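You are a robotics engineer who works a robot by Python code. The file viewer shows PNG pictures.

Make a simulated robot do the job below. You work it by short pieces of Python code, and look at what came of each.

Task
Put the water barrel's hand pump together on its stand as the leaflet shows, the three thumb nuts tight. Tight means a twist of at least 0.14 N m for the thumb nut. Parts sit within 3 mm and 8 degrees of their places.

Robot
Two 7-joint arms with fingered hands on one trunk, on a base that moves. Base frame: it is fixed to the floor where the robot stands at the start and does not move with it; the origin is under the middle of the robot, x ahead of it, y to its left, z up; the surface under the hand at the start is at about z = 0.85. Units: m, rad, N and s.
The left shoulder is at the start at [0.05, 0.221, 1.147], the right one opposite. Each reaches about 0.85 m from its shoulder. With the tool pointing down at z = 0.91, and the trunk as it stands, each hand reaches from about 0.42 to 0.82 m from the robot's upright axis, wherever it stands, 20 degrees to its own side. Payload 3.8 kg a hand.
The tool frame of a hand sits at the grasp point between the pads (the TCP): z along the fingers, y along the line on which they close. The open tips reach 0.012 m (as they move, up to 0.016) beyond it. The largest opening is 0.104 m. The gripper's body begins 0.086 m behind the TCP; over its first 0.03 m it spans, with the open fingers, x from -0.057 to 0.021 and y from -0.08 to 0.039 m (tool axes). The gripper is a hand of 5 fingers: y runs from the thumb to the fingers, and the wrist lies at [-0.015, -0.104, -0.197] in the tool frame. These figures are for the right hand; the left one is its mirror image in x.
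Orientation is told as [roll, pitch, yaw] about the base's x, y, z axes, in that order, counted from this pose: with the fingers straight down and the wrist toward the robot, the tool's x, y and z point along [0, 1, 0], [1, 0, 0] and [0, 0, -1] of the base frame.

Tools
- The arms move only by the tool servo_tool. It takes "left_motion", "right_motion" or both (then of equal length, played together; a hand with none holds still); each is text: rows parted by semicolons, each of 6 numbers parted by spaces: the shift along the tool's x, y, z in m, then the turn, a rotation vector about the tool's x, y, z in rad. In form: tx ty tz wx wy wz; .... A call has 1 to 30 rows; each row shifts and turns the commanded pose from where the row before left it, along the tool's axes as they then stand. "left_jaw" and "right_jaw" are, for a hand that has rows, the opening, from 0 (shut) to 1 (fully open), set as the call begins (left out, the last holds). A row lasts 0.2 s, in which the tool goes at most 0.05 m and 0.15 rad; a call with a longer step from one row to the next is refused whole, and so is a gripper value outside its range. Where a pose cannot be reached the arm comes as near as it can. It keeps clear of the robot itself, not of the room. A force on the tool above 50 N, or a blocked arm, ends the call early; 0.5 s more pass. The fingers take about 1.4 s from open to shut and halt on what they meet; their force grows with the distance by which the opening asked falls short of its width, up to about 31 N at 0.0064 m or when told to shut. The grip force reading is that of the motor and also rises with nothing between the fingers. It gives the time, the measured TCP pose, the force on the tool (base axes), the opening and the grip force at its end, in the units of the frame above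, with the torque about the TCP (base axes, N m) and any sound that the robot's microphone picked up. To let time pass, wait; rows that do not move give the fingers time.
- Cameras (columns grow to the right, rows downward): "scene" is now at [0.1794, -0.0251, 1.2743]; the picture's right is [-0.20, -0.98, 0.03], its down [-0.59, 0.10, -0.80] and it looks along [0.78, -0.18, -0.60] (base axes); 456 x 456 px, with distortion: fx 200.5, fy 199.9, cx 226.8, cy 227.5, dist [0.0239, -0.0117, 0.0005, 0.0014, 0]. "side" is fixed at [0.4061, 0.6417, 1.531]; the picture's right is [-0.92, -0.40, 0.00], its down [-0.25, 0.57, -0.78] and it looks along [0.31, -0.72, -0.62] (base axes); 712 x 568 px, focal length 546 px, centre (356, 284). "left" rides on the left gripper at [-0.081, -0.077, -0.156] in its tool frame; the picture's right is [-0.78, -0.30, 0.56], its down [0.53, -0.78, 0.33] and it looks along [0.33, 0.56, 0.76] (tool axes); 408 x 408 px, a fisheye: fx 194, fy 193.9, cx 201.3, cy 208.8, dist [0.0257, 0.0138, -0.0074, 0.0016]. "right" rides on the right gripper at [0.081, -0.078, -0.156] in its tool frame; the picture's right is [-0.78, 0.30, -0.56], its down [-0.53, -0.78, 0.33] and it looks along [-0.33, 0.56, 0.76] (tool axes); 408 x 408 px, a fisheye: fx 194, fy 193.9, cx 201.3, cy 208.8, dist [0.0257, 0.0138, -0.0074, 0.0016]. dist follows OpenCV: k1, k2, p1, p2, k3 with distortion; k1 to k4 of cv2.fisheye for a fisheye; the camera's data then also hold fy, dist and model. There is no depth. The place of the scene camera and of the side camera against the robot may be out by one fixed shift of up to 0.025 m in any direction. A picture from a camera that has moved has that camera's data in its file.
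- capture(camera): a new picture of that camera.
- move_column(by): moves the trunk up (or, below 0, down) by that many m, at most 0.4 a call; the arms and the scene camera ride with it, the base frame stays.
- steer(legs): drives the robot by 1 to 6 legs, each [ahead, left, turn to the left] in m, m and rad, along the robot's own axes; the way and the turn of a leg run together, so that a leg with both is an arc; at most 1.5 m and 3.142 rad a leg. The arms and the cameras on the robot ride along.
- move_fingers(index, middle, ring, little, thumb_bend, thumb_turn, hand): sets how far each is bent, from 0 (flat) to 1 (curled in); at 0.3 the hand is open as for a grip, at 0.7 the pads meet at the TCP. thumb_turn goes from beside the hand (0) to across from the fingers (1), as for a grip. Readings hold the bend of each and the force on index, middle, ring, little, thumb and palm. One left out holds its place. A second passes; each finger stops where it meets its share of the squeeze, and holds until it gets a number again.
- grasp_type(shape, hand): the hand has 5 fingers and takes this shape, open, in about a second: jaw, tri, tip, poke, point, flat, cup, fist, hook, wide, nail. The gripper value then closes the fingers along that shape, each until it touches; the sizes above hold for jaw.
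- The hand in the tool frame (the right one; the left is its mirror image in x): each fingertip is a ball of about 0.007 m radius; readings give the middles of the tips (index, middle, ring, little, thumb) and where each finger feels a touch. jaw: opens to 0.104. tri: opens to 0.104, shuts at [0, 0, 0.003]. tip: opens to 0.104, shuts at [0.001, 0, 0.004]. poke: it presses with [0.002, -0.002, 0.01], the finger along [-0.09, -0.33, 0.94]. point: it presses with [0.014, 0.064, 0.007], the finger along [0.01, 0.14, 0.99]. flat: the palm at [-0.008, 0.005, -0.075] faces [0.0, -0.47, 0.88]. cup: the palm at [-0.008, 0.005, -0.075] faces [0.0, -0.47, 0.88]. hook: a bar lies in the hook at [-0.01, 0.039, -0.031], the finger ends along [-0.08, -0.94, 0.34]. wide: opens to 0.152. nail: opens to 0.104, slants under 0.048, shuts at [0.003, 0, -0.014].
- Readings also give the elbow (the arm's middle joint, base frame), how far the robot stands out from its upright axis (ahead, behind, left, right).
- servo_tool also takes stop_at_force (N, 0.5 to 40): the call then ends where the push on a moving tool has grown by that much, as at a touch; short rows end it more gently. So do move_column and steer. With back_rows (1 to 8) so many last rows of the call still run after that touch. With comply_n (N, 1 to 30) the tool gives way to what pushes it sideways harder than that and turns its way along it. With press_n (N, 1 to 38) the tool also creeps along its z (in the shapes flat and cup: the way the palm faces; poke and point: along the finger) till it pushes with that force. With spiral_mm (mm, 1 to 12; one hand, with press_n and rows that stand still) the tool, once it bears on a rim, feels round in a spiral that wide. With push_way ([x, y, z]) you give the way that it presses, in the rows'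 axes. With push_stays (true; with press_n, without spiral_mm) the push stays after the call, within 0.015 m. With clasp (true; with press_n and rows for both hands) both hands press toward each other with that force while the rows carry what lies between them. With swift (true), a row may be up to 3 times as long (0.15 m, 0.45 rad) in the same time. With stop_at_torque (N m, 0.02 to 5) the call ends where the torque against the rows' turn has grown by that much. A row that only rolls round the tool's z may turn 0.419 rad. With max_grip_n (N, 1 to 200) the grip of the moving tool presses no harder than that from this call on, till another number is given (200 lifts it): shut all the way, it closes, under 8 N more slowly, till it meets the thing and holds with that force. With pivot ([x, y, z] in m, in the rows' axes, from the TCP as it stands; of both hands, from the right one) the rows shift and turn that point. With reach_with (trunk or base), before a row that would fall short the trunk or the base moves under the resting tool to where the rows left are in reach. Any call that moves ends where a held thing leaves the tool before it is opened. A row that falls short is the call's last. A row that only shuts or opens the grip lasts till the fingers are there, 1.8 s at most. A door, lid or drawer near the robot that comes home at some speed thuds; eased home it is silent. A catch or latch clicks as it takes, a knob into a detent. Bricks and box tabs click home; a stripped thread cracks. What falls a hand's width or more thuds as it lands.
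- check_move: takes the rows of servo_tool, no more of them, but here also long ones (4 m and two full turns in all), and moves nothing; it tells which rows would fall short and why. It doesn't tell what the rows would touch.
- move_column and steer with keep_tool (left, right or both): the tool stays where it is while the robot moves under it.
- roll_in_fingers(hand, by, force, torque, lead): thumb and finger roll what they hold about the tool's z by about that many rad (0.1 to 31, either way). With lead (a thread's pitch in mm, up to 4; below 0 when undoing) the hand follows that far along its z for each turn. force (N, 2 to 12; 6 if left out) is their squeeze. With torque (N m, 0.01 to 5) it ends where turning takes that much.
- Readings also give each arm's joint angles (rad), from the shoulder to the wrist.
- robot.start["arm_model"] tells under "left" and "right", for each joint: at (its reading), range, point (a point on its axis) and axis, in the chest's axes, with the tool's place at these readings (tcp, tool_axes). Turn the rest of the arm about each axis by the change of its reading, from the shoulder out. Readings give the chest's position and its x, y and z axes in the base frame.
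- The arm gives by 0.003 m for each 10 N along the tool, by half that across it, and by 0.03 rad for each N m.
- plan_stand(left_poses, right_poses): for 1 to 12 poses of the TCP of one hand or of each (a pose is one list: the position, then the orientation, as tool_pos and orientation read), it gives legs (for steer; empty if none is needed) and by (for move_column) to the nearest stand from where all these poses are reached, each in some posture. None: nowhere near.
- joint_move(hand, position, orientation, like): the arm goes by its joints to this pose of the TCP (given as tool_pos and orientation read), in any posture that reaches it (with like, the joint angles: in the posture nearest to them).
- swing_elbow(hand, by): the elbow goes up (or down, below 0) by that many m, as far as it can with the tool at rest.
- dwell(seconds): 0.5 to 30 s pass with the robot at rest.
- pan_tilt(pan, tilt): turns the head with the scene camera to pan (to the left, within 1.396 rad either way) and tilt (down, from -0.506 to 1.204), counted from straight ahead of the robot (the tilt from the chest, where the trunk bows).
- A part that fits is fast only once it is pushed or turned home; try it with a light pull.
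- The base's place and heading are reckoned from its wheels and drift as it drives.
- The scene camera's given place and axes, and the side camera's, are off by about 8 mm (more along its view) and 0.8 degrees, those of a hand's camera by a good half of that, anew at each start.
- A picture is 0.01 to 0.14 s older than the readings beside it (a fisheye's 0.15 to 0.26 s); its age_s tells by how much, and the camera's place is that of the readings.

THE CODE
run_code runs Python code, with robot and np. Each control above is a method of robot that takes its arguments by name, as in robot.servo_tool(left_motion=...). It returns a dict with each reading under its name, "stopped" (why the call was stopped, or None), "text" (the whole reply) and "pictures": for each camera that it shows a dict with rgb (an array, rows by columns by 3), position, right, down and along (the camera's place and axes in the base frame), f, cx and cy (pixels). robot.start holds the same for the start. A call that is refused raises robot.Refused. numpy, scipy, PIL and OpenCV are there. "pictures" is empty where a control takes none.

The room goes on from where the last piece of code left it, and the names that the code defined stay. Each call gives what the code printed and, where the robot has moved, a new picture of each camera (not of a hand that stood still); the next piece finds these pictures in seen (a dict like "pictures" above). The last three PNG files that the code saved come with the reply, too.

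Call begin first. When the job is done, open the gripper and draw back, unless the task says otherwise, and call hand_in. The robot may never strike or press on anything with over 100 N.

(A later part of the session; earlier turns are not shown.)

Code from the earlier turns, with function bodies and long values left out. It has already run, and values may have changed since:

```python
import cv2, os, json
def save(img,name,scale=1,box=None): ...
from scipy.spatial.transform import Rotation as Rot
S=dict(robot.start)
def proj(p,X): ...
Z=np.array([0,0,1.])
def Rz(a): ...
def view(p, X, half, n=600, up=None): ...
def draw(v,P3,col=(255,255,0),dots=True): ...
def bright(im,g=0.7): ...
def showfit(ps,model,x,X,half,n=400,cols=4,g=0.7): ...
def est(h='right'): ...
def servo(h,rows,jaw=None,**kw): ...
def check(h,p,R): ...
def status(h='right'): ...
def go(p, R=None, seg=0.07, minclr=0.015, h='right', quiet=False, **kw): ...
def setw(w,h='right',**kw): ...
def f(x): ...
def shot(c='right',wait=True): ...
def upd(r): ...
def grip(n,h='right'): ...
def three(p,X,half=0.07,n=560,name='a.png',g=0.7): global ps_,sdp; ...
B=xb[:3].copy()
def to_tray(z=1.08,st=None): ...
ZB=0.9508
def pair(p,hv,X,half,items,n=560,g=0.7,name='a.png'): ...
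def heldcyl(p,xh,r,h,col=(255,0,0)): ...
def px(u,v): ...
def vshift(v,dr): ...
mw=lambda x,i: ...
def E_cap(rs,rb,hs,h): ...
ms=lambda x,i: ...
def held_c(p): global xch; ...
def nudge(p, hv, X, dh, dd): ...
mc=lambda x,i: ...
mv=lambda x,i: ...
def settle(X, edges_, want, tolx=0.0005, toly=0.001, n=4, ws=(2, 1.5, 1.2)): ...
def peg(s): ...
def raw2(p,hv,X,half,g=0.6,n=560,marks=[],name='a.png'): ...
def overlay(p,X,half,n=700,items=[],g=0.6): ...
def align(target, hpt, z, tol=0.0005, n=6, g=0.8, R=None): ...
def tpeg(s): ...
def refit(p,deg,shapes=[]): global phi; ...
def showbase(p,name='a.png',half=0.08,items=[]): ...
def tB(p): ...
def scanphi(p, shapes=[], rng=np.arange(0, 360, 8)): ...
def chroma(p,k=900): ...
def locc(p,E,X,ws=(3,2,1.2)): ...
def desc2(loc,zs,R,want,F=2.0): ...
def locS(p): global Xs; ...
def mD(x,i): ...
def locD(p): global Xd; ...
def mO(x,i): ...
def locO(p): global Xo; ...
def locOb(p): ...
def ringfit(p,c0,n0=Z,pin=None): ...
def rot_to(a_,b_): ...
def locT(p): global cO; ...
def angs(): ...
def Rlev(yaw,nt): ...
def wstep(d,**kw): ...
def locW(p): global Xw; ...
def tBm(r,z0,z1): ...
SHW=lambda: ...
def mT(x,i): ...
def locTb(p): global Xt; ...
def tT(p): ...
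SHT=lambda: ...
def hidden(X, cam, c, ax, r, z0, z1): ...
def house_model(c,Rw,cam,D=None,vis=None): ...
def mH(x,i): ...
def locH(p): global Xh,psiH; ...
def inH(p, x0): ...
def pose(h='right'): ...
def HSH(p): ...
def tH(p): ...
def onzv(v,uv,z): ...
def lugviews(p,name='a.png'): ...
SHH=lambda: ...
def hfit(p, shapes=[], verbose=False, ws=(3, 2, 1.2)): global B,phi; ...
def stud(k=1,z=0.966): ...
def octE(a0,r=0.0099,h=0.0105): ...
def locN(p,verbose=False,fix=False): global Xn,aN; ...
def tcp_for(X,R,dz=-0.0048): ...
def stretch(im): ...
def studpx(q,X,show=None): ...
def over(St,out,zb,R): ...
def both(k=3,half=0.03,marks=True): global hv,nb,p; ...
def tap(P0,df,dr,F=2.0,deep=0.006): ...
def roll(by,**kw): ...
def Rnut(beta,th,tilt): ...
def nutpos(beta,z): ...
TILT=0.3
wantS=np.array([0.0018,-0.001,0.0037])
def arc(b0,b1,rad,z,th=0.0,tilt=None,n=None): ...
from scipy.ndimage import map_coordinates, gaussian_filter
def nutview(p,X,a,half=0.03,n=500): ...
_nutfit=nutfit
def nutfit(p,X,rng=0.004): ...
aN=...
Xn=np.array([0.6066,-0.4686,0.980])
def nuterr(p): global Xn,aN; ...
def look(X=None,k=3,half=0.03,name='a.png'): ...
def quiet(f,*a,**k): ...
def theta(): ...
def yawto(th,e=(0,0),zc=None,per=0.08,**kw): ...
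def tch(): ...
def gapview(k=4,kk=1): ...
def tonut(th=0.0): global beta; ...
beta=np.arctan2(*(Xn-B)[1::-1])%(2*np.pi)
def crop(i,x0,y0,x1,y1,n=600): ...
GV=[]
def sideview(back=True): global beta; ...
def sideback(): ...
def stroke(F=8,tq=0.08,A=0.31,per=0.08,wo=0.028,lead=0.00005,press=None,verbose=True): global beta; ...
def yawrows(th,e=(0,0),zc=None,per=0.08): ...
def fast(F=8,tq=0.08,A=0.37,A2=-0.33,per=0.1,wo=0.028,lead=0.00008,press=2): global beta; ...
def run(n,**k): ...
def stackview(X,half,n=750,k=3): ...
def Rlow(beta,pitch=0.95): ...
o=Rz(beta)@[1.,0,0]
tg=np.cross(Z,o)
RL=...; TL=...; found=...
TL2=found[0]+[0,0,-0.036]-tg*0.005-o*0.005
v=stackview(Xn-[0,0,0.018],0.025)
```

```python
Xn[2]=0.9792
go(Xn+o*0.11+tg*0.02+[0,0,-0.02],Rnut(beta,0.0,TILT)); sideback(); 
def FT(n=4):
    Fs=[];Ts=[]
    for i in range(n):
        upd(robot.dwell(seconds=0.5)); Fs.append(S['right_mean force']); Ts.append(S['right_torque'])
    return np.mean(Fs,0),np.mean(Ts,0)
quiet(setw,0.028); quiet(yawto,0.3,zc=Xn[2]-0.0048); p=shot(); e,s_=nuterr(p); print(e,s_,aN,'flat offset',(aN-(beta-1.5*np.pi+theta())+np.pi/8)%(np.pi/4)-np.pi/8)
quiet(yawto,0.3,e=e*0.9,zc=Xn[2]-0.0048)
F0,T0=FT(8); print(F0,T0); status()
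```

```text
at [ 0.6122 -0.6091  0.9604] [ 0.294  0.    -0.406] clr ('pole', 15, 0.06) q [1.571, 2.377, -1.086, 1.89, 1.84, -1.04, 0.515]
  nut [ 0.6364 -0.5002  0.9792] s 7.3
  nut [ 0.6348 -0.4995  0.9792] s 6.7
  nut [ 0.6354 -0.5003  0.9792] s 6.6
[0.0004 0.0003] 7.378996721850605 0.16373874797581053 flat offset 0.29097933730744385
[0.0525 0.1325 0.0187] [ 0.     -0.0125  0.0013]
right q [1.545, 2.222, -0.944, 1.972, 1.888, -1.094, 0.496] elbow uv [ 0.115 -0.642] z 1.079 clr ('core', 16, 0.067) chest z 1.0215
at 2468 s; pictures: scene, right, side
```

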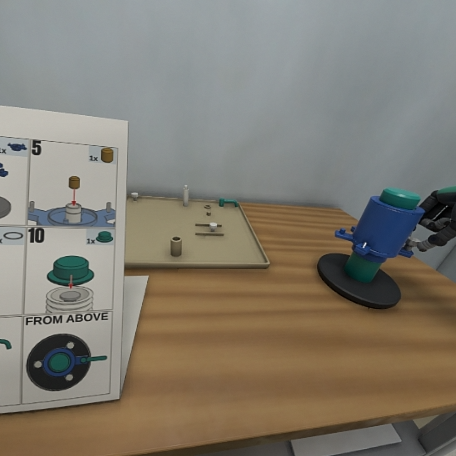

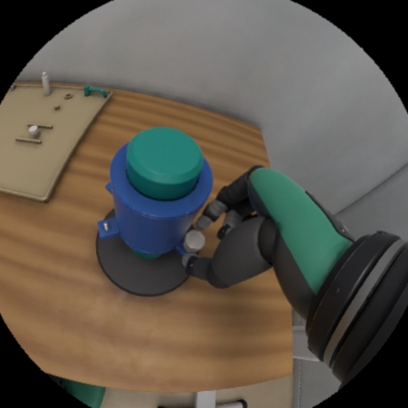

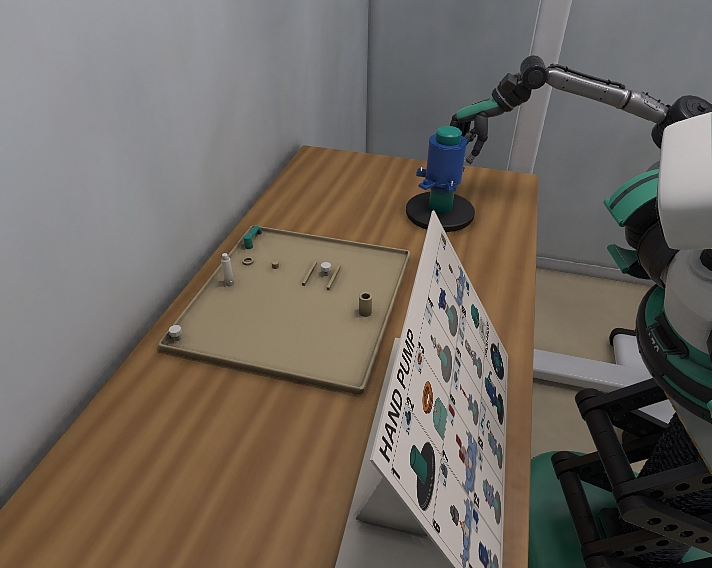

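```python
def state(n=3):
    F,T=FT(n); p0,Ra=est(); o=Rz(beta)@[1.,0,0]; tg=np.cross(Z,o); Tn=T[2]+np.cross(-(Ra@wantS),F)[2]
    tp=np.array(S['right_fingertips'])*1e3
    print('th %.2f Tn %.3f Fr %.1f Ft %.1f (%.3f) Fz %.1f ff %s %s tips'%(theta(),Tn,F@o,F@tg,-(F@tg)*0.0512,F[2],S['right_finger forces'][0],S['right_finger forces'][4]),np.round(tp[0],1),np.round(tp[4],1),tch())
    return Tn,F@o,F@tg,F[2]
def tighten(goal=0.19,step=0.05,nmax=12,thmin=-0.22):
    o=Rz(beta)@[1.,0,0]; Tn,Fr,Ft,Fz=state()
    for i in range(nmax):
        e=o[:2]*np.clip(Fr*0.00025,-0.001,0.001); zc=(est()[0]+est()[1]@wantS)[2]+np.clip((Fz-1.0)*0.0002,-0.0005,0.0005)
        st=step if Tn<goal-0.05 else step*0.6
        r=quiet(yawto,theta()-st,e=e,zc=zc,per=0.025)
        if r.get('heard'): print('HEARD',r['heard']); return 'heard'
        Tn,Fr,Ft,Fz=state()
        if Tn>=goal: return 'goal'
        if theta()<thmin: return 'end'
    return 'n'
quiet(grip,16); print(tighten(goal=0.15,nmax=6))
look()
```

```text
th 0.30 Tn -0.007 Fr 0.3 Ft 0.1 (-0.006) Fz 0.3 ff 12.4 12.6 tips [-0.5 12.2  4.3] [  0.  -15.2   3.6] [[0.6, 8.7, 4.3], [0.6, -9.7, 2.9]]
th 0.25 Tn 0.027 Fr -0.7 Ft -0.4 (0.023) Fz 0.5 ff 14.1 14.5 tips [-0.2 14.1  4.5] [ -0.5 -14.5   1.9] [[0.7, 9.9, 4.2], [1.2, -10.0, 3.0]]
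th 0.20 Tn 0.044 Fr 0.7 Ft -0.7 (0.038) Fz 1.5 ff 13.4 14.9 tips [ 1.  12.8  4.1] [  0.2 -15.    2.8] [[0.8, 8.9, 4.7], [0.7, -11.0, 3.0]]
th 0.15 Tn 0.069 Fr 0.7 Ft -1.3 (0.066) Fz 0.8 ff 13.3 15.5 tips [ 0.2 13.3  3.4] [ -1.7 -16.2   2.7] [[0.8, 8.8, 4.2], [-0.7, -11.5, 3.5]]
th 0.10 Tn 0.095 Fr 0.9 Ft -1.4 (0.074) Fz 0.2 ff 13.4 15.9 tips [ 0.8 12.6  3.7] [  0.  -15.8   2.8] [[1.2, 9.5, 3.9], [1.1, -10.9, 3.3]]
th 0.05 Tn 0.084 Fr 1.1 Ft -1.7 (0.088) Fz 0.6 ff 13.3 16.0 tips [ 0.8 12.6  3.7] [  0.  -15.8   2.8] [[1.4, 9.2, 3.6], [1.0, -10.9, 3.4]]
th 0.00 Tn 0.085 Fr 0.7 Ft -1.5 (0.078) Fz 0.9 ff 12.9 15.7 tips [ 0.9 12.7  3.5] [  1.4 -16.2   3.2] [[0.8, 8.0, 4.1], [3.0, -10.9, 4.0]]
n
at 2490 s; pictures: scene, right, side, a.png
```

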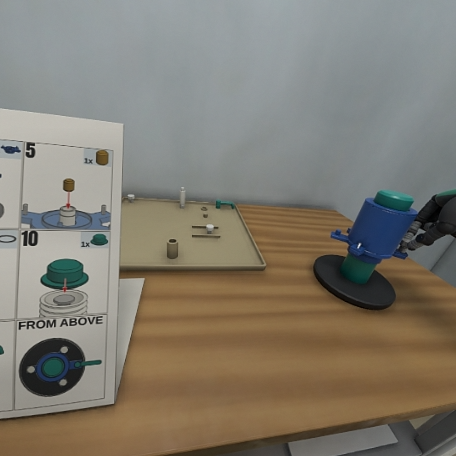

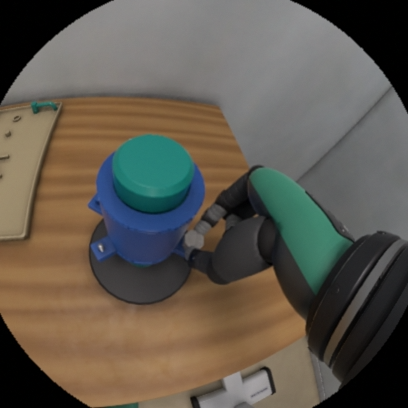

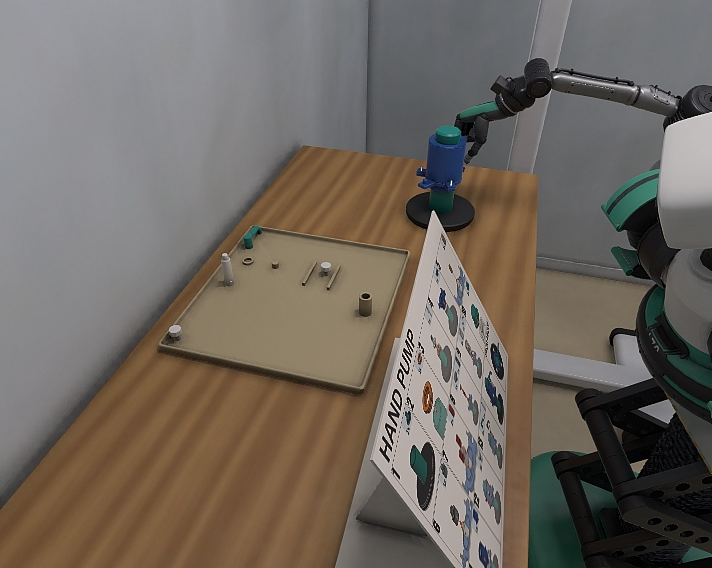

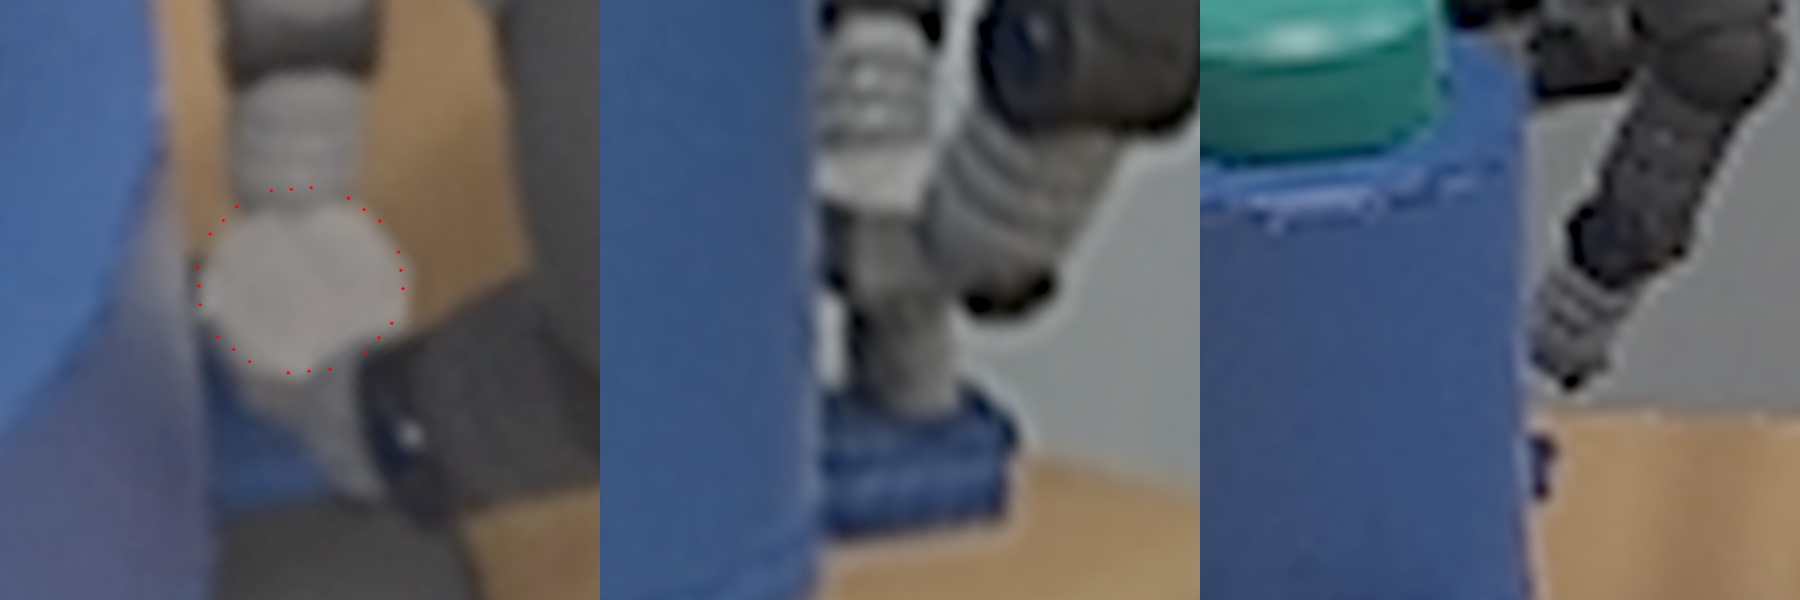

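```python
def regrip(F=16,A=0.38):
    global beta
    # unwind the fingers' twist first, then open, swing back, centre and close
    quiet(yawto,min(theta()+0.1,A),per=0.05)
    quiet(setw,0.029); zc=Xn[2]-0.0048; quiet(yawto,A,zc=zc,per=0.13)
    p=shot(); e,s_=nuterr(p)
    if s_<3 or np.hypot(*e)>0.007: raise RuntimeError('lost')
    beta=np.arctan2(*(Xn-B)[1::-1])%(2*np.pi); quiet(yawto,A,e=e*0.9,zc=zc)
    print('regrip b %.1f e'%np.degrees(beta),np.round(e*1e3,1),'a %.2f  a-beta %.2f'%(aN,(aN-beta)%(np.pi/4)),'flat offset %.2f'%((aN-(beta-1.5*np.pi+theta())+np.pi/8)%(np.pi/4)-np.pi/8))
    quiet(grip,F)
def tighten(goal=0.19,step=0.1,nmax=12,thmin=-0.22,n=2):
    o=Rz(beta)@[1.,0,0]; Tn=Fr=Ft=Fz=0
    for i in range(nmax):
        e=o[:2]*np.clip(Fr*0.00025,-0.001,0.001); zc=(est()[0]+est()[1]@wantS)[2]+np.clip((Fz-0.5)*0.0002,-0.0005,0.0005)
        st=step if Tn<goal-0.045 else step*0.5
        r=quiet(yawto,theta()-st,e=e,zc=zc,per=0.035)
        if r.get('heard'): print('HEARD',r['heard']); return 'heard'
        Tn,Fr,Ft,Fz=state(n); Tn=(Tn-Ft*0.0512)/2
        if Tn>=goal: return 'goal'
        if theta()<thmin: return 'end'
    return 'n'
print(tighten(goal=0.18))
regrip(18); print(tighten(goal=0.18))
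```

```text
th -0.10 Tn 0.064 Fr 1.1 Ft -1.6 (0.084) Fz 1.2 ff 12.6 16.3 tips [ 0.1 13.5  4.3] [ -0.1 -14.6   1.6] [[1.8, 10.4, 4.0], [0.5, -10.9, 3.5]]
th -0.20 Tn 0.081 Fr 2.5 Ft -1.2 (0.061) Fz 1.2 ff 12.9 16.0 tips [ 2.9 14.5  3.9] [  0.2 -13.4   1.2] [[4.2, 9.9, 3.9], [2.0, -9.9, 2.7]]
th -0.30 Tn 0.100 Fr 2.4 Ft -1.6 (0.082) Fz 1.0 ff 11.5 15.5 tips [ 1.4 13.3  4.5] [  3.7 -15.    2. ] [[2.9, 9.5, 4.0], [5.1, -9.7, 3.2]]
end
regrip b 249.1 e [ 3.7 -0.4] a 0.50  a-beta 0.08 flat offset -0.30
th 0.28 Tn 0.036 Fr 1.3 Ft -0.7 (0.034) Fz 0.6 ff 5.8 8.0 tips [ 0.2 11.6  3.3] [  0.6 -16.9   2.6] [[1.1, 7.6, 3.9], [0.9, -11.6, 3.7]]
th 0.18 Tn 0.024 Fr 4.3 Ft 0.2 (-0.010) Fz 1.1 ff 15.7 16.1 tips [ 7.1 11.7  4.8] [  2.2 -15.3   2.2] [[6.2, 8.6, 5.0], [4.1, -11.0, 2.5]]
th 0.08 Tn 0.103 Fr 5.0 Ft -0.5 (0.025) Fz 2.1 ff 14.0 18.8 tips [ 3.9 12.5  3.9] [  1.5 -14.5   1.6] [[5.9, 7.7, 5.2], [3.2, -11.2, 3.0]]
th -0.02 Tn 0.126 Fr 5.0 Ft -1.5 (0.075) Fz 1.9 ff 13.6 19.2 tips [ 3.9 12.5  3.9] [  2.9 -15.3   2. ] [[5.2, 8.6, 5.2], [4.0, -11.1, 3.0]]
th -0.11 Tn -0.005 Fr 4.2 Ft -0.8 (0.043) Fz 1.4 ff 0.1 0.1 tips [1.3 6.  5. ] [ 2.5 -7.2  3.6] None
th -0.12 Tn 0.000 Fr 0.1 Ft 0.0 (-0.002) Fz -0.0 ff 0.0 0.0 tips [2.4 4.  4.5] [ 1.1 -4.8  3. ] None
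th -0.22 Tn 0.010 Fr -0.2 Ft -0.0 (0.001) Fz 0.0 ff 0.1 0.0 tips [2.4 4.  4.5] [ 1.1 -4.8  3. ] None
end
at 2518 s; pictures: scene, right, side
```

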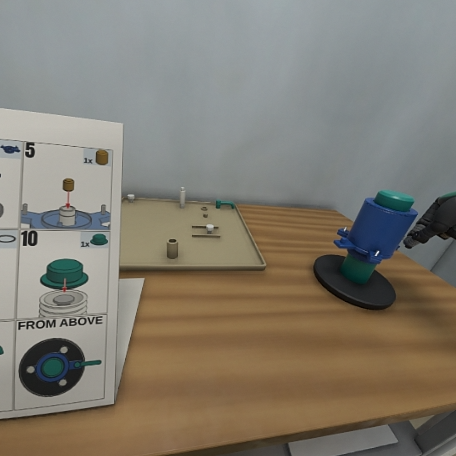

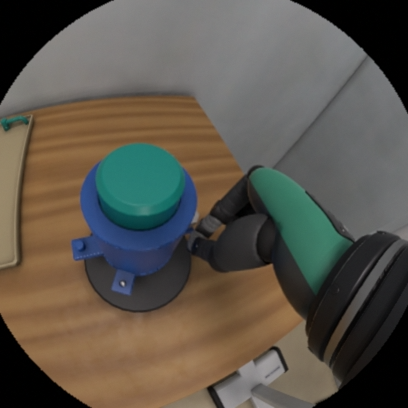

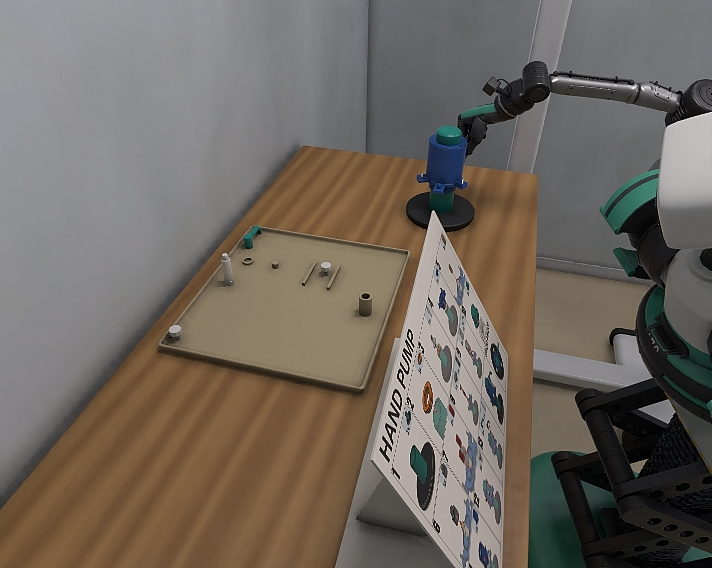

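```python
o=Rz(beta)@[1.,0,0]
quiet(wstep,[o*0.005]*4,stop_at_force=2); quiet(wstep,[[0,0,0.009]]*4,stop_at_force=2); setw(0.032); quiet(yawto,0.3,per=0.1)
p=shot(); phi=np.radians(97); m,x=hfit(p,verbose=True,ws=(6,4,2,1.2)); print(B,np.degrees(phi))
Xn=np.r_[stud(1)[:2],Xn[2]]; Xn,aN,s_=nutfit(p,Xn,0.006); print(Xn,aN,s_,np.degrees(np.arctan2(*(Xn-B)[1::-1])))
save(np.hstack([showfit([p],m,x,np.r_[B[:2],0.97],0.11,700),nutview(p,Xn,aN,0.03,700)]),'a.png')
```

```text
fit [ 0.6583 -0.4528  1.6502] n 44 med 0.38
[ 0.6583 -0.4528  0.9508] 94.55120043785993
[ 0.6632 -0.5047  0.9792] 0.39653060006365565 6.043200310078571 -84.61839057597155
at 2524 s; pictures: scene, right, side, a.png
```

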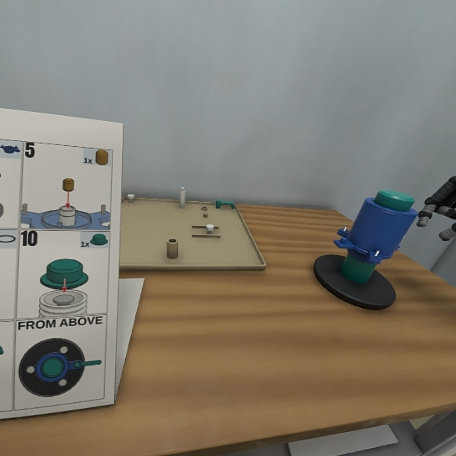

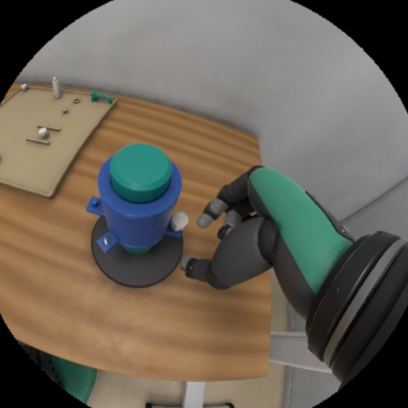

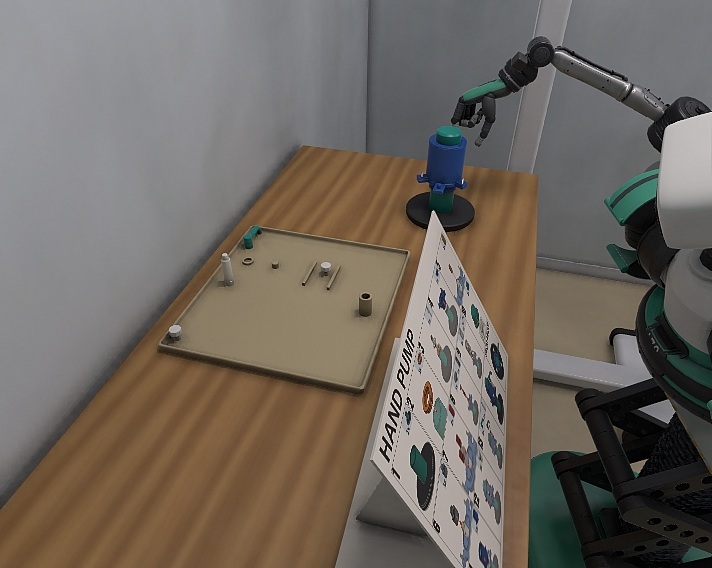

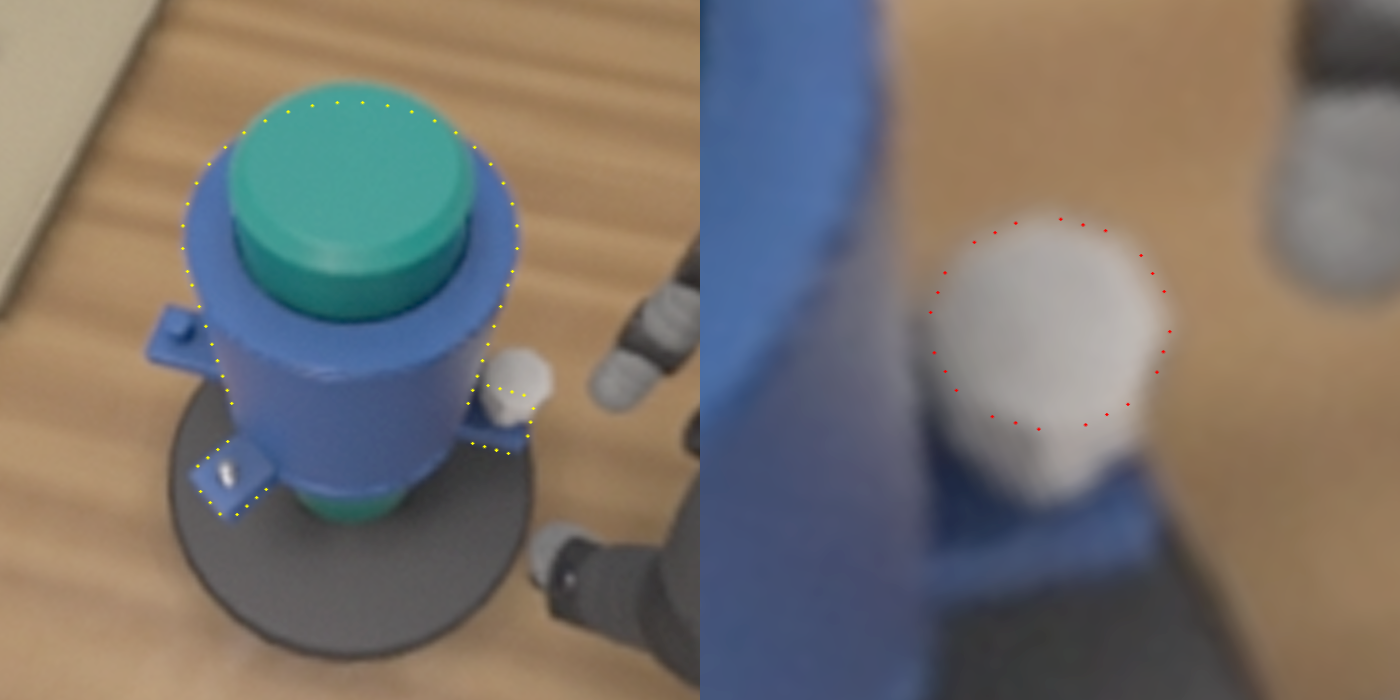

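```python
wantS=np.array([0.0006,-0.0012,0.0037]); B=np.array([0.6575,-0.4527,ZB])
def flatoff(th): return (aN-(beta-1.5*np.pi+th)+np.pi/8)%(np.pi/4)-np.pi/8
def regrip(F=15,Amax=0.40):
    global beta
    if S['right_width']<0.024:
        quiet(yawto,min(theta()+0.15,Amax),per=0.05); quiet(setw,0.029)
    zc=Xn[2]-0.0048; quiet(yawto,0.3,zc=zc,per=0.13)
    p=shot(); e,s_=nuterr(p)
    if s_<3 or np.hypot(*e)>0.007: raise RuntimeError('lost')
    beta=np.arctan2(*(Xn-B)[1::-1])%(2*np.pi)
    A=next(t for t in np.arange(Amax,-0.2,-0.01) if -0.15<=flatoff(t)<=0.30)
    quiet(yawto,A,e=e,zc=zc); a1=aN; p=shot(); e2,s_=nuterr(p)
    if np.hypot(*e2)>0.0007: quiet(yawto,A,e=e2*0.8,zc=zc)
    print('regrip b %.1f e'%np.degrees(beta),np.round(e*1e3,1),np.round(e2*1e3,1),'a-beta %.2f %.2f'%((a1-beta)%(np.pi/4),(aN-beta)%(np.pi/4)),'A %.2f flat offset %.2f'%(A,flatoff(A)))
    quiet(grip,F); upd(robot.dwell(seconds=1.0))
def tighten(goal=0.19,step=0.1,nmax=12,thmin=-0.29,n=2):
    Tn=Fr=Ft=Fz=0; last=0
    for i in range(nmax):
        zc=(est()[0]+est()[1]@wantS)[2]+np.clip((Fz-0.5)*0.0002,-0.0005,0.0005)
        st=step if Tn<goal-0.05 else step*0.5
        r=quiet(yawto,max(theta()-st,thmin-0.01),zc=zc,per=0.035)
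        if r.get('heard'): print('HEARD',r['heard']); return 'heard'
        Tn,Fr,Ft,Fz=state(n); Tn=(Tn-Ft*0.0512)/2
        if tch() is None: return 'slipped'
        if Tn>=goal: return 'goal'
        if abs(Fr)>5.5: return 'side'
        if theta()<thmin+0.02: return 'end'
    return 'n'
beta=np.arctan2(*(Xn-B)[1::-1])%(2*np.pi); o=Rz(beta)@[1.,0,0]
go(Xn+o*0.012+[0,0,0.03],Rnut(beta,0.0,TILT),stop_at_force=2); tonut()
regrip(); print(tighten(goal=0.18))
```

```text
at [ 0.664 -0.516  1.009] [ 0.301 -0.001  0.102] clr ('core', 16, 0.086) q [1.529, 2.023, -0.838, 1.681, 1.99, -1.278, 0.178]
  nut [ 0.6631 -0.5046  0.9792] s 6.5
  nut [ 0.6627 -0.5039  0.9792] s 5.9
  nut [ 0.6631 -0.5039  0.9792] s 5.9
regrip b 276.5 e [ 0.6 -0.8] [0.7 0.4] a-beta 0.18 0.15 A 0.32 flat offset -0.17
th 0.23 Tn 0.031 Fr 2.0 Ft -0.3 (0.015) Fz 0.7 ff 12.7 14.3 tips [ 1.2 13.   3.9] [ -1.4 -16.4   2.1] [[1.1, 9.1, 3.7], [-0.4, -10.9, 3.2]]
th 0.13 Tn 0.071 Fr 1.2 Ft -1.6 (0.082) Fz 0.6 ff 10.9 15.2 tips [ 1.2 13.   3.9] [  0.7 -16.4   2.2] [[2.1, 8.4, 4.1], [1.6, -10.9, 3.2]]
th 0.03 Tn 0.095 Fr 2.6 Ft -1.4 (0.072) Fz 0.8 ff 11.3 15.1 tips [ 1.2 13.   3.9] [  0.1 -14.7   1.4] [[1.5, 9.3, 4.0], [1.7, -10.0, 3.5]]
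th -0.07 Tn 0.077 Fr 5.3 Ft -1.4 (0.072) Fz 1.8 ff 10.2 13.7 tips [ 0.6 12.3  3.9] [ -0.1 -14.6   2.6] [[2.1, 8.7, 4.2], [1.6, -9.5, 2.6]]
th -0.18 Tn 0.065 Fr 4.4 Ft -0.9 (0.045) Fz 1.6 ff 10.3 13.3 tips [ 1.9 12.3  3.4] [ -0.6 -12.9   2.3] [[1.8, 8.3, 3.4], [1.9, -8.8, 3.4]]
th -0.28 Tn 0.001 Fr 7.9 Ft -1.8 (0.092) Fz 3.4 ff 10.8 10.8 tips [ 1.4 11.1  2.9] [  2.5 -10.9   1.1] [[4.0, 8.0, 4.4], [5.3, -7.2, 2.8]]
side
at 2549 s; pictures: scene, right, side
```

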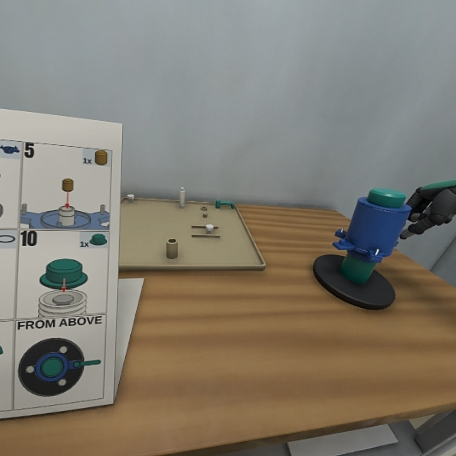

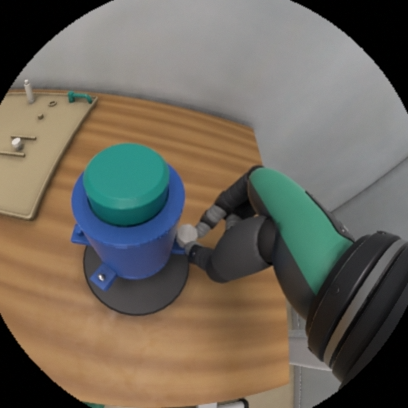

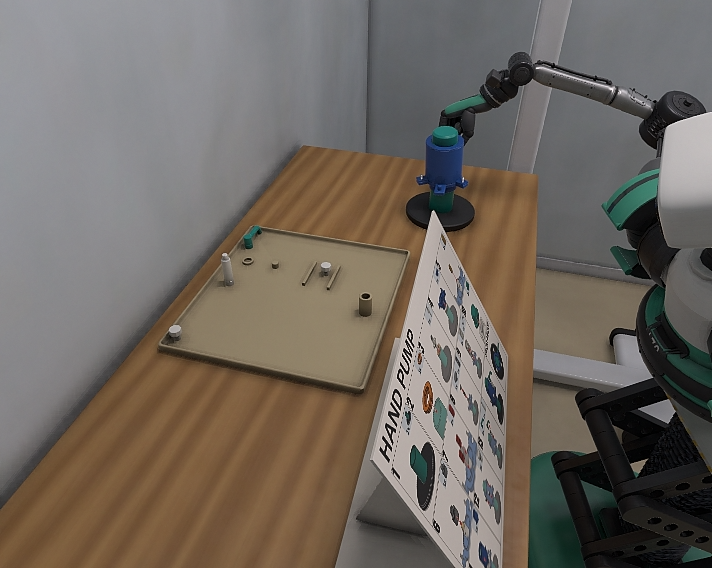

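```python
for n_ in (9,6,3,1.5):
    quiet(servo,'right',[np.zeros(6)]*2,jaw=0,max_grip_n=n_); state(1)
quiet(setw,0.02,max_grip_n=8); quiet(setw,0.03); quiet(yawto,0.3,per=0.1,zc=Xn[2]-0.0048)
p=shot(); e,s_=nuterr(p); print(e,s_,'a-beta %.2f'%((aN-np.arctan2(*(Xn-B)[1::-1]))%(np.pi/4)))
Bk=B.copy(); m,x=hfit(p,verbose=True); print(B,np.degrees(phi)); B=Bk
three(p,np.r_[B[:2],0.96],0.12,600)
```

```text
th -0.28 Tn 0.003 Fr 7.0 Ft -1.1 (0.058) Fz 3.8 ff 7.6 6.9 tips [ 1.4 11.1  2.9] [  0.3 -10.1   2.1] [[4.0, 7.9, 4.1], [5.1, -6.9, 3.5]]
th -0.28 Tn 0.004 Fr 6.7 Ft -0.9 (0.047) Fz 4.0 ff 6.1 4.2 tips [ 1.4 11.1  2.9] [  0.6 -11.9   2. ] [[4.0, 7.8, 5.3], [4.5, -8.0, 3.3]]
th -0.28 Tn -0.005 Fr 5.8 Ft -0.3 (0.016) Fz 2.7 ff 4.1 1.5 tips [ 1.1 11.7  2.7] [  0.5 -13.8   2.1] [[3.3, 8.5, 3.2], [3.3, -9.2, 3.5]]
th -0.28 Tn -0.052 Fr 2.3 Ft -0.2 (0.010) Fz 1.2 ff 1.9 0.9 tips [-0.6 13.8  4.6] [  0.9 -15.5   2.1] [[3.4, 9.0, 5.0], [3.4, -9.1, 4.2]]
[0.0023 0.0012] 6.372225323948195 a-beta 0.27
fit [ 0.6579 -0.4532  1.6172] n 38 med 0.32
[ 0.6579 -0.4532  0.9508] 92.65646999107936
at 2558 s; pictures: scene, right, side, a.png
```

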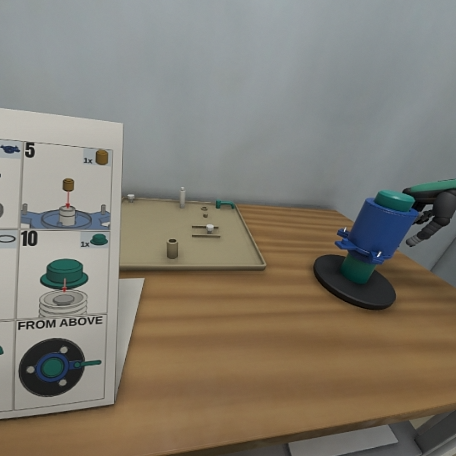

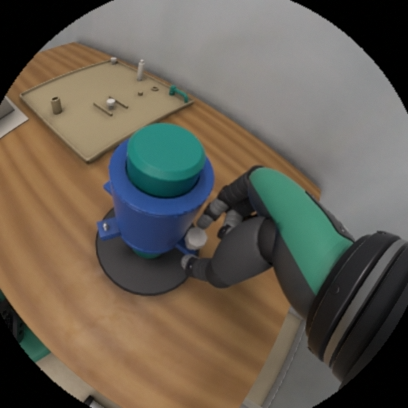

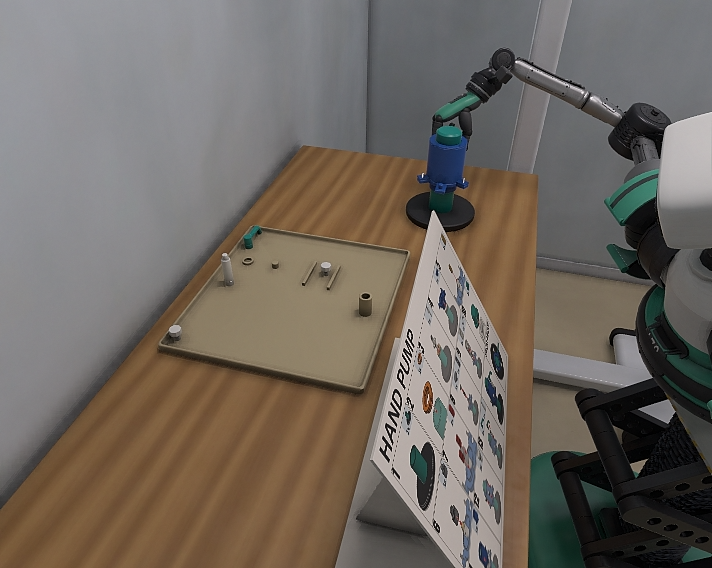

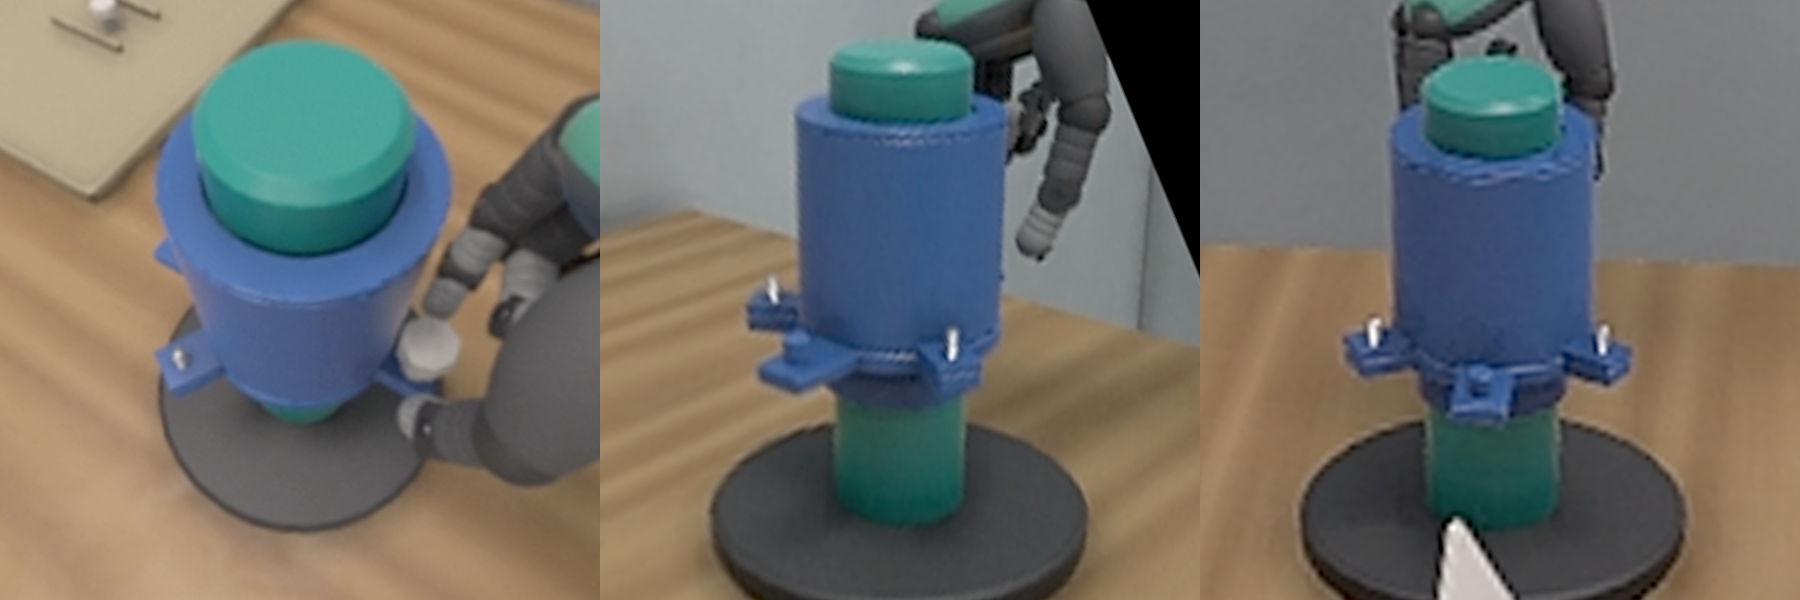

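```python
def facet_angle(v,X):
    # flat normal from the vertical edges of the head's near side, in a view aimed at the nut
    g=gaussian_filter(v['rgb'].astype(float).mean(2),3); gx=np.abs(np.gradient(g,axis=1)); cam=np.array(v['position']); az=np.arctan2(*(cam-X)[1::-1]); best=[]
    for a in np.arange(0,np.pi/4,0.005):
        s=0;n=0
        for k in range(8):
            c=a+np.pi/8+k*np.pi/4; d=(c-az+np.pi)%(2*np.pi)-np.pi
            if abs(d)<0.9:
                P=np.array([X+[0.0107*np.cos(c),0.0107*np.sin(c),-z] for z in np.arange(0.003,0.0081,0.001)]); uv=proj(v,P); s+=np.sqrt(map_coordinates(gx,[uv[:,1],uv[:,0]],order=1)).mean(); n+=1
        best.append((s/n,a))
    return max(best)[1]
def sideview():
    global beta,aN,Xn
    p=shot(); nuterr(p); beta=np.arctan2(*(Xn-B)[1::-1])%(2*np.pi); o=Rz(beta)@[1.,0,0]; R_=Rnut(beta,0.0,TILT)
    quiet(yawto,0.0,per=0.12); r=quiet(wstep,[o*0.005]*5,stop_at_force=2)
    go(Xn+o*0.09+[0,0,-0.01],R_,quiet=True); go(Xn+o*0.11+[0,0,-0.085],R_,quiet=True)
    X_,a_,s_=nutfit(shot(),Xn,0.005); v=stackview(X_-[0,0,0.016],0.025); X_,a2,s_=_nutfit(v,X_,0.002) if False else (X_,a_,s_)
    a3=facet_angle(v,X_); print('beta %.1f top-fit a-beta %.2f facets a-beta %.2f'%(np.degrees(beta),(a_-beta)%(np.pi/4),(a3-beta)%(np.pi/4)))
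    for k in range(8):
        c=a3+np.pi/8+k*np.pi/4; draw(v,[X_+[0.0107*np.cos(c),0.0107*np.sin(c),0]],(255,0,0))
    GV.append(v); save(np.hstack([g['rgb'] for g in GV[-2:]]),'a.png'); return (a3-beta)%(np.pi/4)
AB=sideview()
```

```text
right q [1.56, 1.997, -1.107, 1.419, 2.121, -1.192, -0.229] elbow uv [ 0.176 -0.655] z 1.053 clr ('pole', 15, 0.012) chest z 1.0217
Traceback (most recent call last):
  File "code240", line 23, in <module>
    AB=sideview()
  File "code240", line 17, in sideview
    go(Xn+o*0.09+[0,0,-0.01],R_,quiet=True); go(Xn+o*0.11+[0,0,-0.085],R_,quiet=True)
                                             ~~^^^^^^^^^^^^^^^^^^^^^^^^^^^^^^^^^^^^^^
  File "code37", line 14, in go
    if w[2]<minclr: status(h); raise RuntimeError('clearance')
                               ^^^^^^^^^^^^^^^^^^^^^^^^^^^^^^^
RuntimeError: clearance
at 2563 s; pictures: scene, right, side
```

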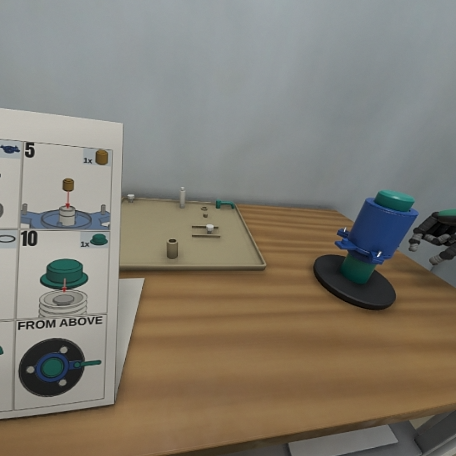

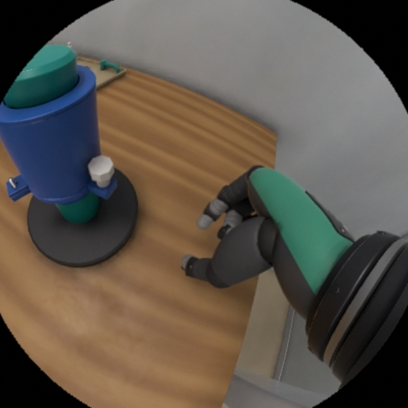

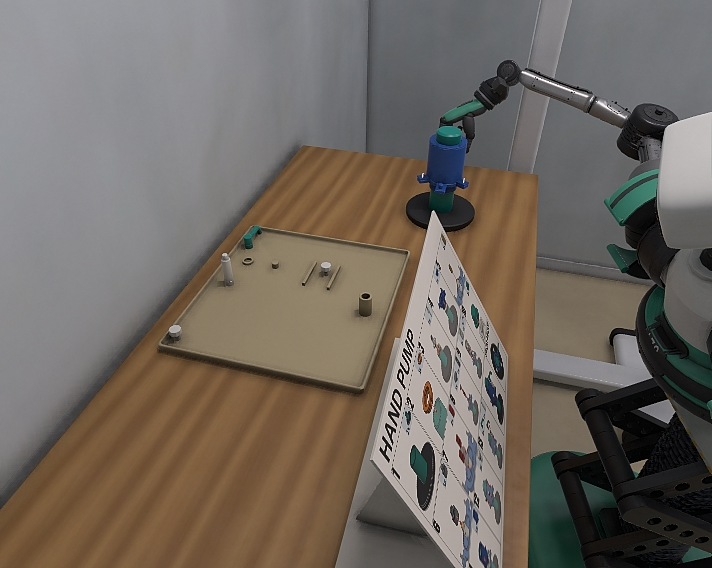

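```python
def sidemeasure():
    X_,a_,s_=nutfit(shot(),Xn,0.005); v=stackview(X_-[0,0,0.016],0.025)
    a3=facet_angle(v,X_); print('beta %.1f top-fit a-beta %.2f facets a-beta %.2f'%(np.degrees(beta),(a_-beta)%(np.pi/4),(a3-beta)%(np.pi/4)))
    for k in range(8):
        c=a3+np.pi/8+k*np.pi/4; draw(v,[X_+[0.0107*np.cos(c),0.0107*np.sin(c),0]],(255,0,0))
    GV.append(v); save(np.hstack([g['rgb'] for g in GV[-2:]]),'a.png'); return (a3-beta)%(np.pi/4)
def sideview():
    global beta
    p=shot(); nuterr(p); beta=np.arctan2(*(Xn-B)[1::-1])%(2*np.pi); o=Rz(beta)@[1.,0,0]; R_=Rnut(beta,0.0,TILT); R2=Rnut(beta,0.0,0.1)
    quiet(yawto,0.0,per=0.12); r=quiet(wstep,[o*0.005]*5,stop_at_force=2)
    go(Xn+o*0.08+[0,0,-0.01],R_,quiet=True); go(Xn+o*0.105+[0,0,-0.075],R2,quiet=True)
    return sidemeasure()
def sideback():
    o=Rz(beta)@[1.,0,0]; R_=Rnut(beta,0.0,TILT)
    go(Xn+o*0.07+[0,0,0.0],R_,quiet=True,minclr=0.01); go(Xn+o*0.02+[0,0,0.025],R_,quiet=True); tonut()
AB=sidemeasure()
```

```text
elev 51.75323986306692
beta 279.1 top-fit a-beta 0.16 facets a-beta 0.25
at 2566 s; pictures: scene, side, a.png
```

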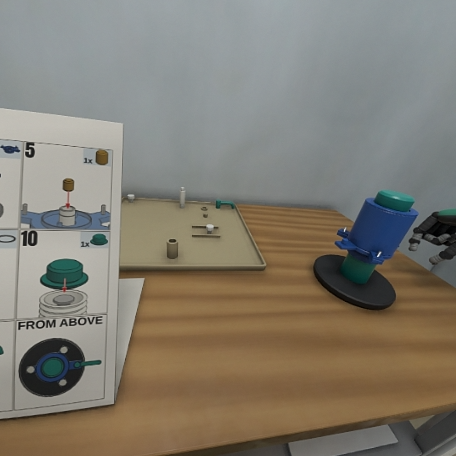

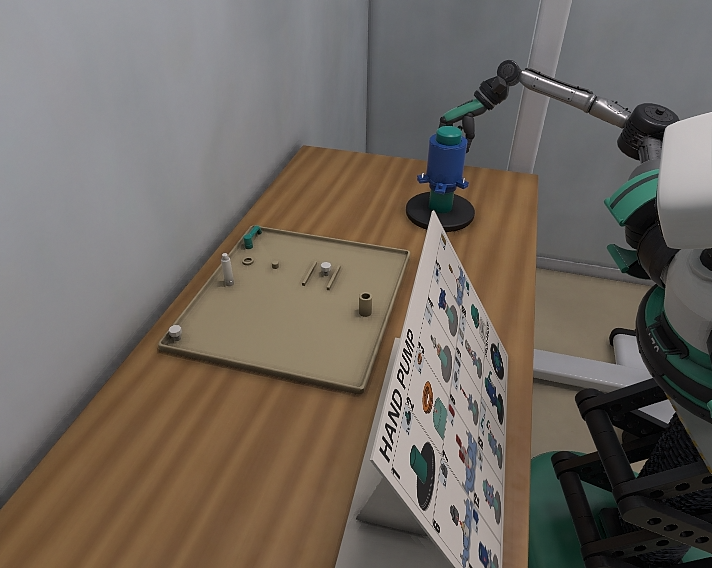

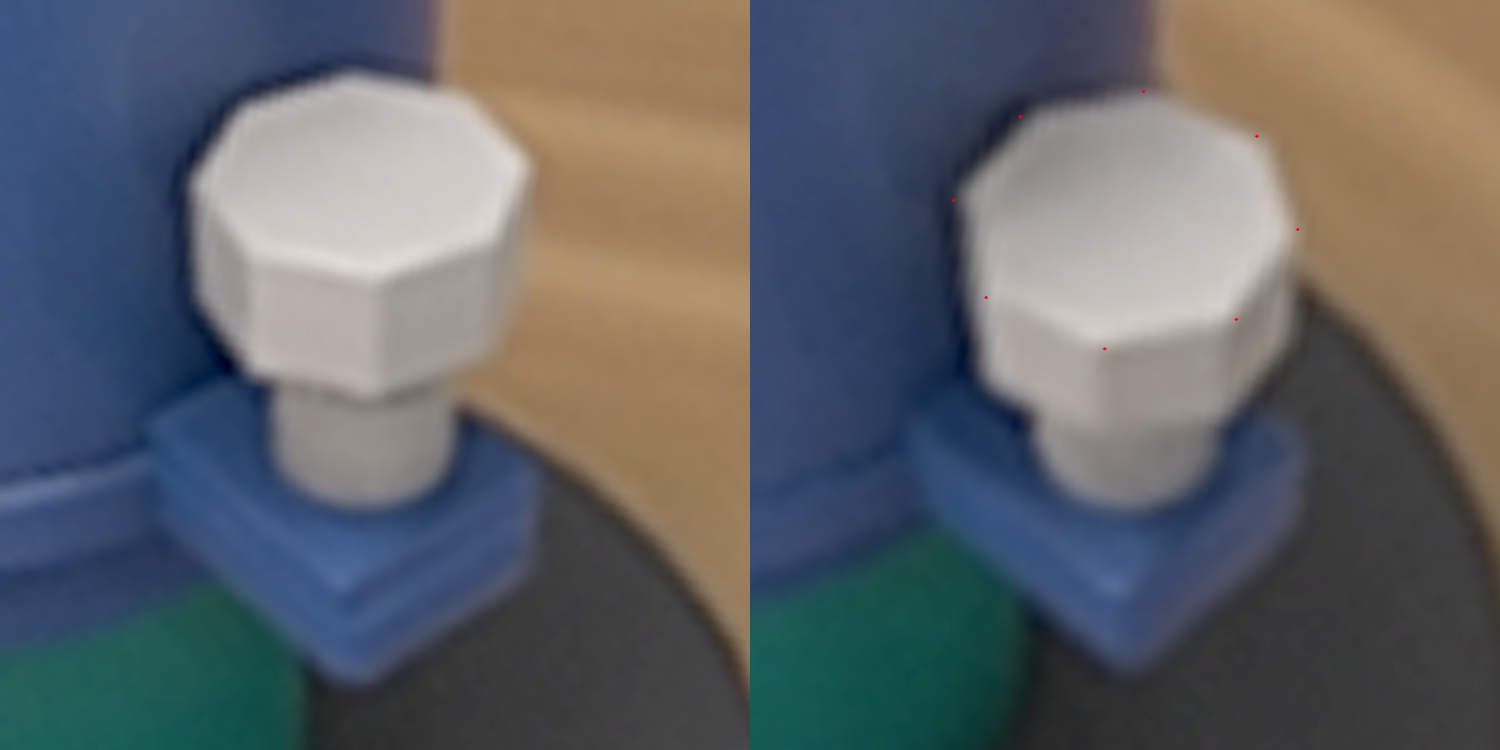

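```python
sideback()
def centre(th,n=3,tol=0.0005):
    global beta
    zc=Xn[2]-0.0048; quiet(yawto,th,zc=zc,per=0.12)
    for i in range(n):
        p=shot(); e,s_=nuterr(p)
        if s_<3 or np.hypot(*e)>0.007: raise RuntimeError('lost')
        beta=np.arctan2(*(Xn-B)[1::-1])%(2*np.pi); print('  centre',np.round(e*1e3,1))
        if np.hypot(*e)<tol: break
        quiet(yawto,th,e=e*0.8,zc=zc)
def normals(n=4):
    N=[];Tt=[]
    for i in range(n):
        upd(robot.dwell(seconds=0.5)); T=S.get('right_touch'); Tt.append([T[0],T[4]])
    Tt=np.mean(Tt,0); tp=np.array(S['right_fingertips'])[[0,4]]; print('touch',np.round(Tt*1e3,1).tolist(),'tips',np.round(tp*1e3,1).tolist())
quiet(setw,0.028); centre(0.28)
quiet(grip,8); state(3); normals()
quiet(grip,18); upd(robot.dwell(seconds=1)); state(3)
quiet(grip,31); upd(robot.dwell(seconds=1)); state(3); normals()
p=shot(); e,s_=nuterr(p); print(e,s_); save(nutview(p,Xn,aN,0.03,700),'a.png')
```

```text
nut [ 0.6648 -0.5043  0.9792] s 7.0
  nut [ 0.6645 -0.5053  0.9792] s 5.9
  nut [ 0.6646 -0.5047  0.9792] s 5.9
  centre [1.3 1.3]
  centre [0.1 0.1]
th 0.29 Tn -0.020 Fr 0.2 Ft 0.3 (-0.013) Fz 0.1 ff 6.5 6.5 tips [ 1.6 14.7  4.7] [  0.8 -15.2   3.2] [[0.5, 9.3, 3.9], [0.7, -10.5, 3.3]]
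touch [[0.8, 10.1, 4.0], [1.0, -10.1, 2.7]] tips [[1.6, 14.7, 4.7], [0.8, -15.2, 3.2]]
th 0.29 Tn -0.038 Fr 0.8 Ft 0.1 (-0.007) Fz 0.1 ff 16.6 16.6 tips [ 1.1 13.9  4.1] [  0.4 -14.1   3.9] [[1.5, 9.9, 4.2], [0.6, -9.4, 2.7]]
th 0.29 Tn -0.008 Fr 0.6 Ft -0.1 (0.004) Fz -0.1 ff 27.0 27.3 tips [ 1.  13.9  4.1] [  0.4 -14.    3.2] [[0.6, 10.6, 4.5], [0.2, -8.2, 3.0]]
touch [[0.9, 10.7, 4.3], [1.2, -9.1, 2.9]] tips [[1.0, 13.9, 4.1], [0.4, -14.0, 3.2]]
[0.001  0.0017] 4.544762529086296
at 2591 s; pictures: scene, right, side, a.png
```

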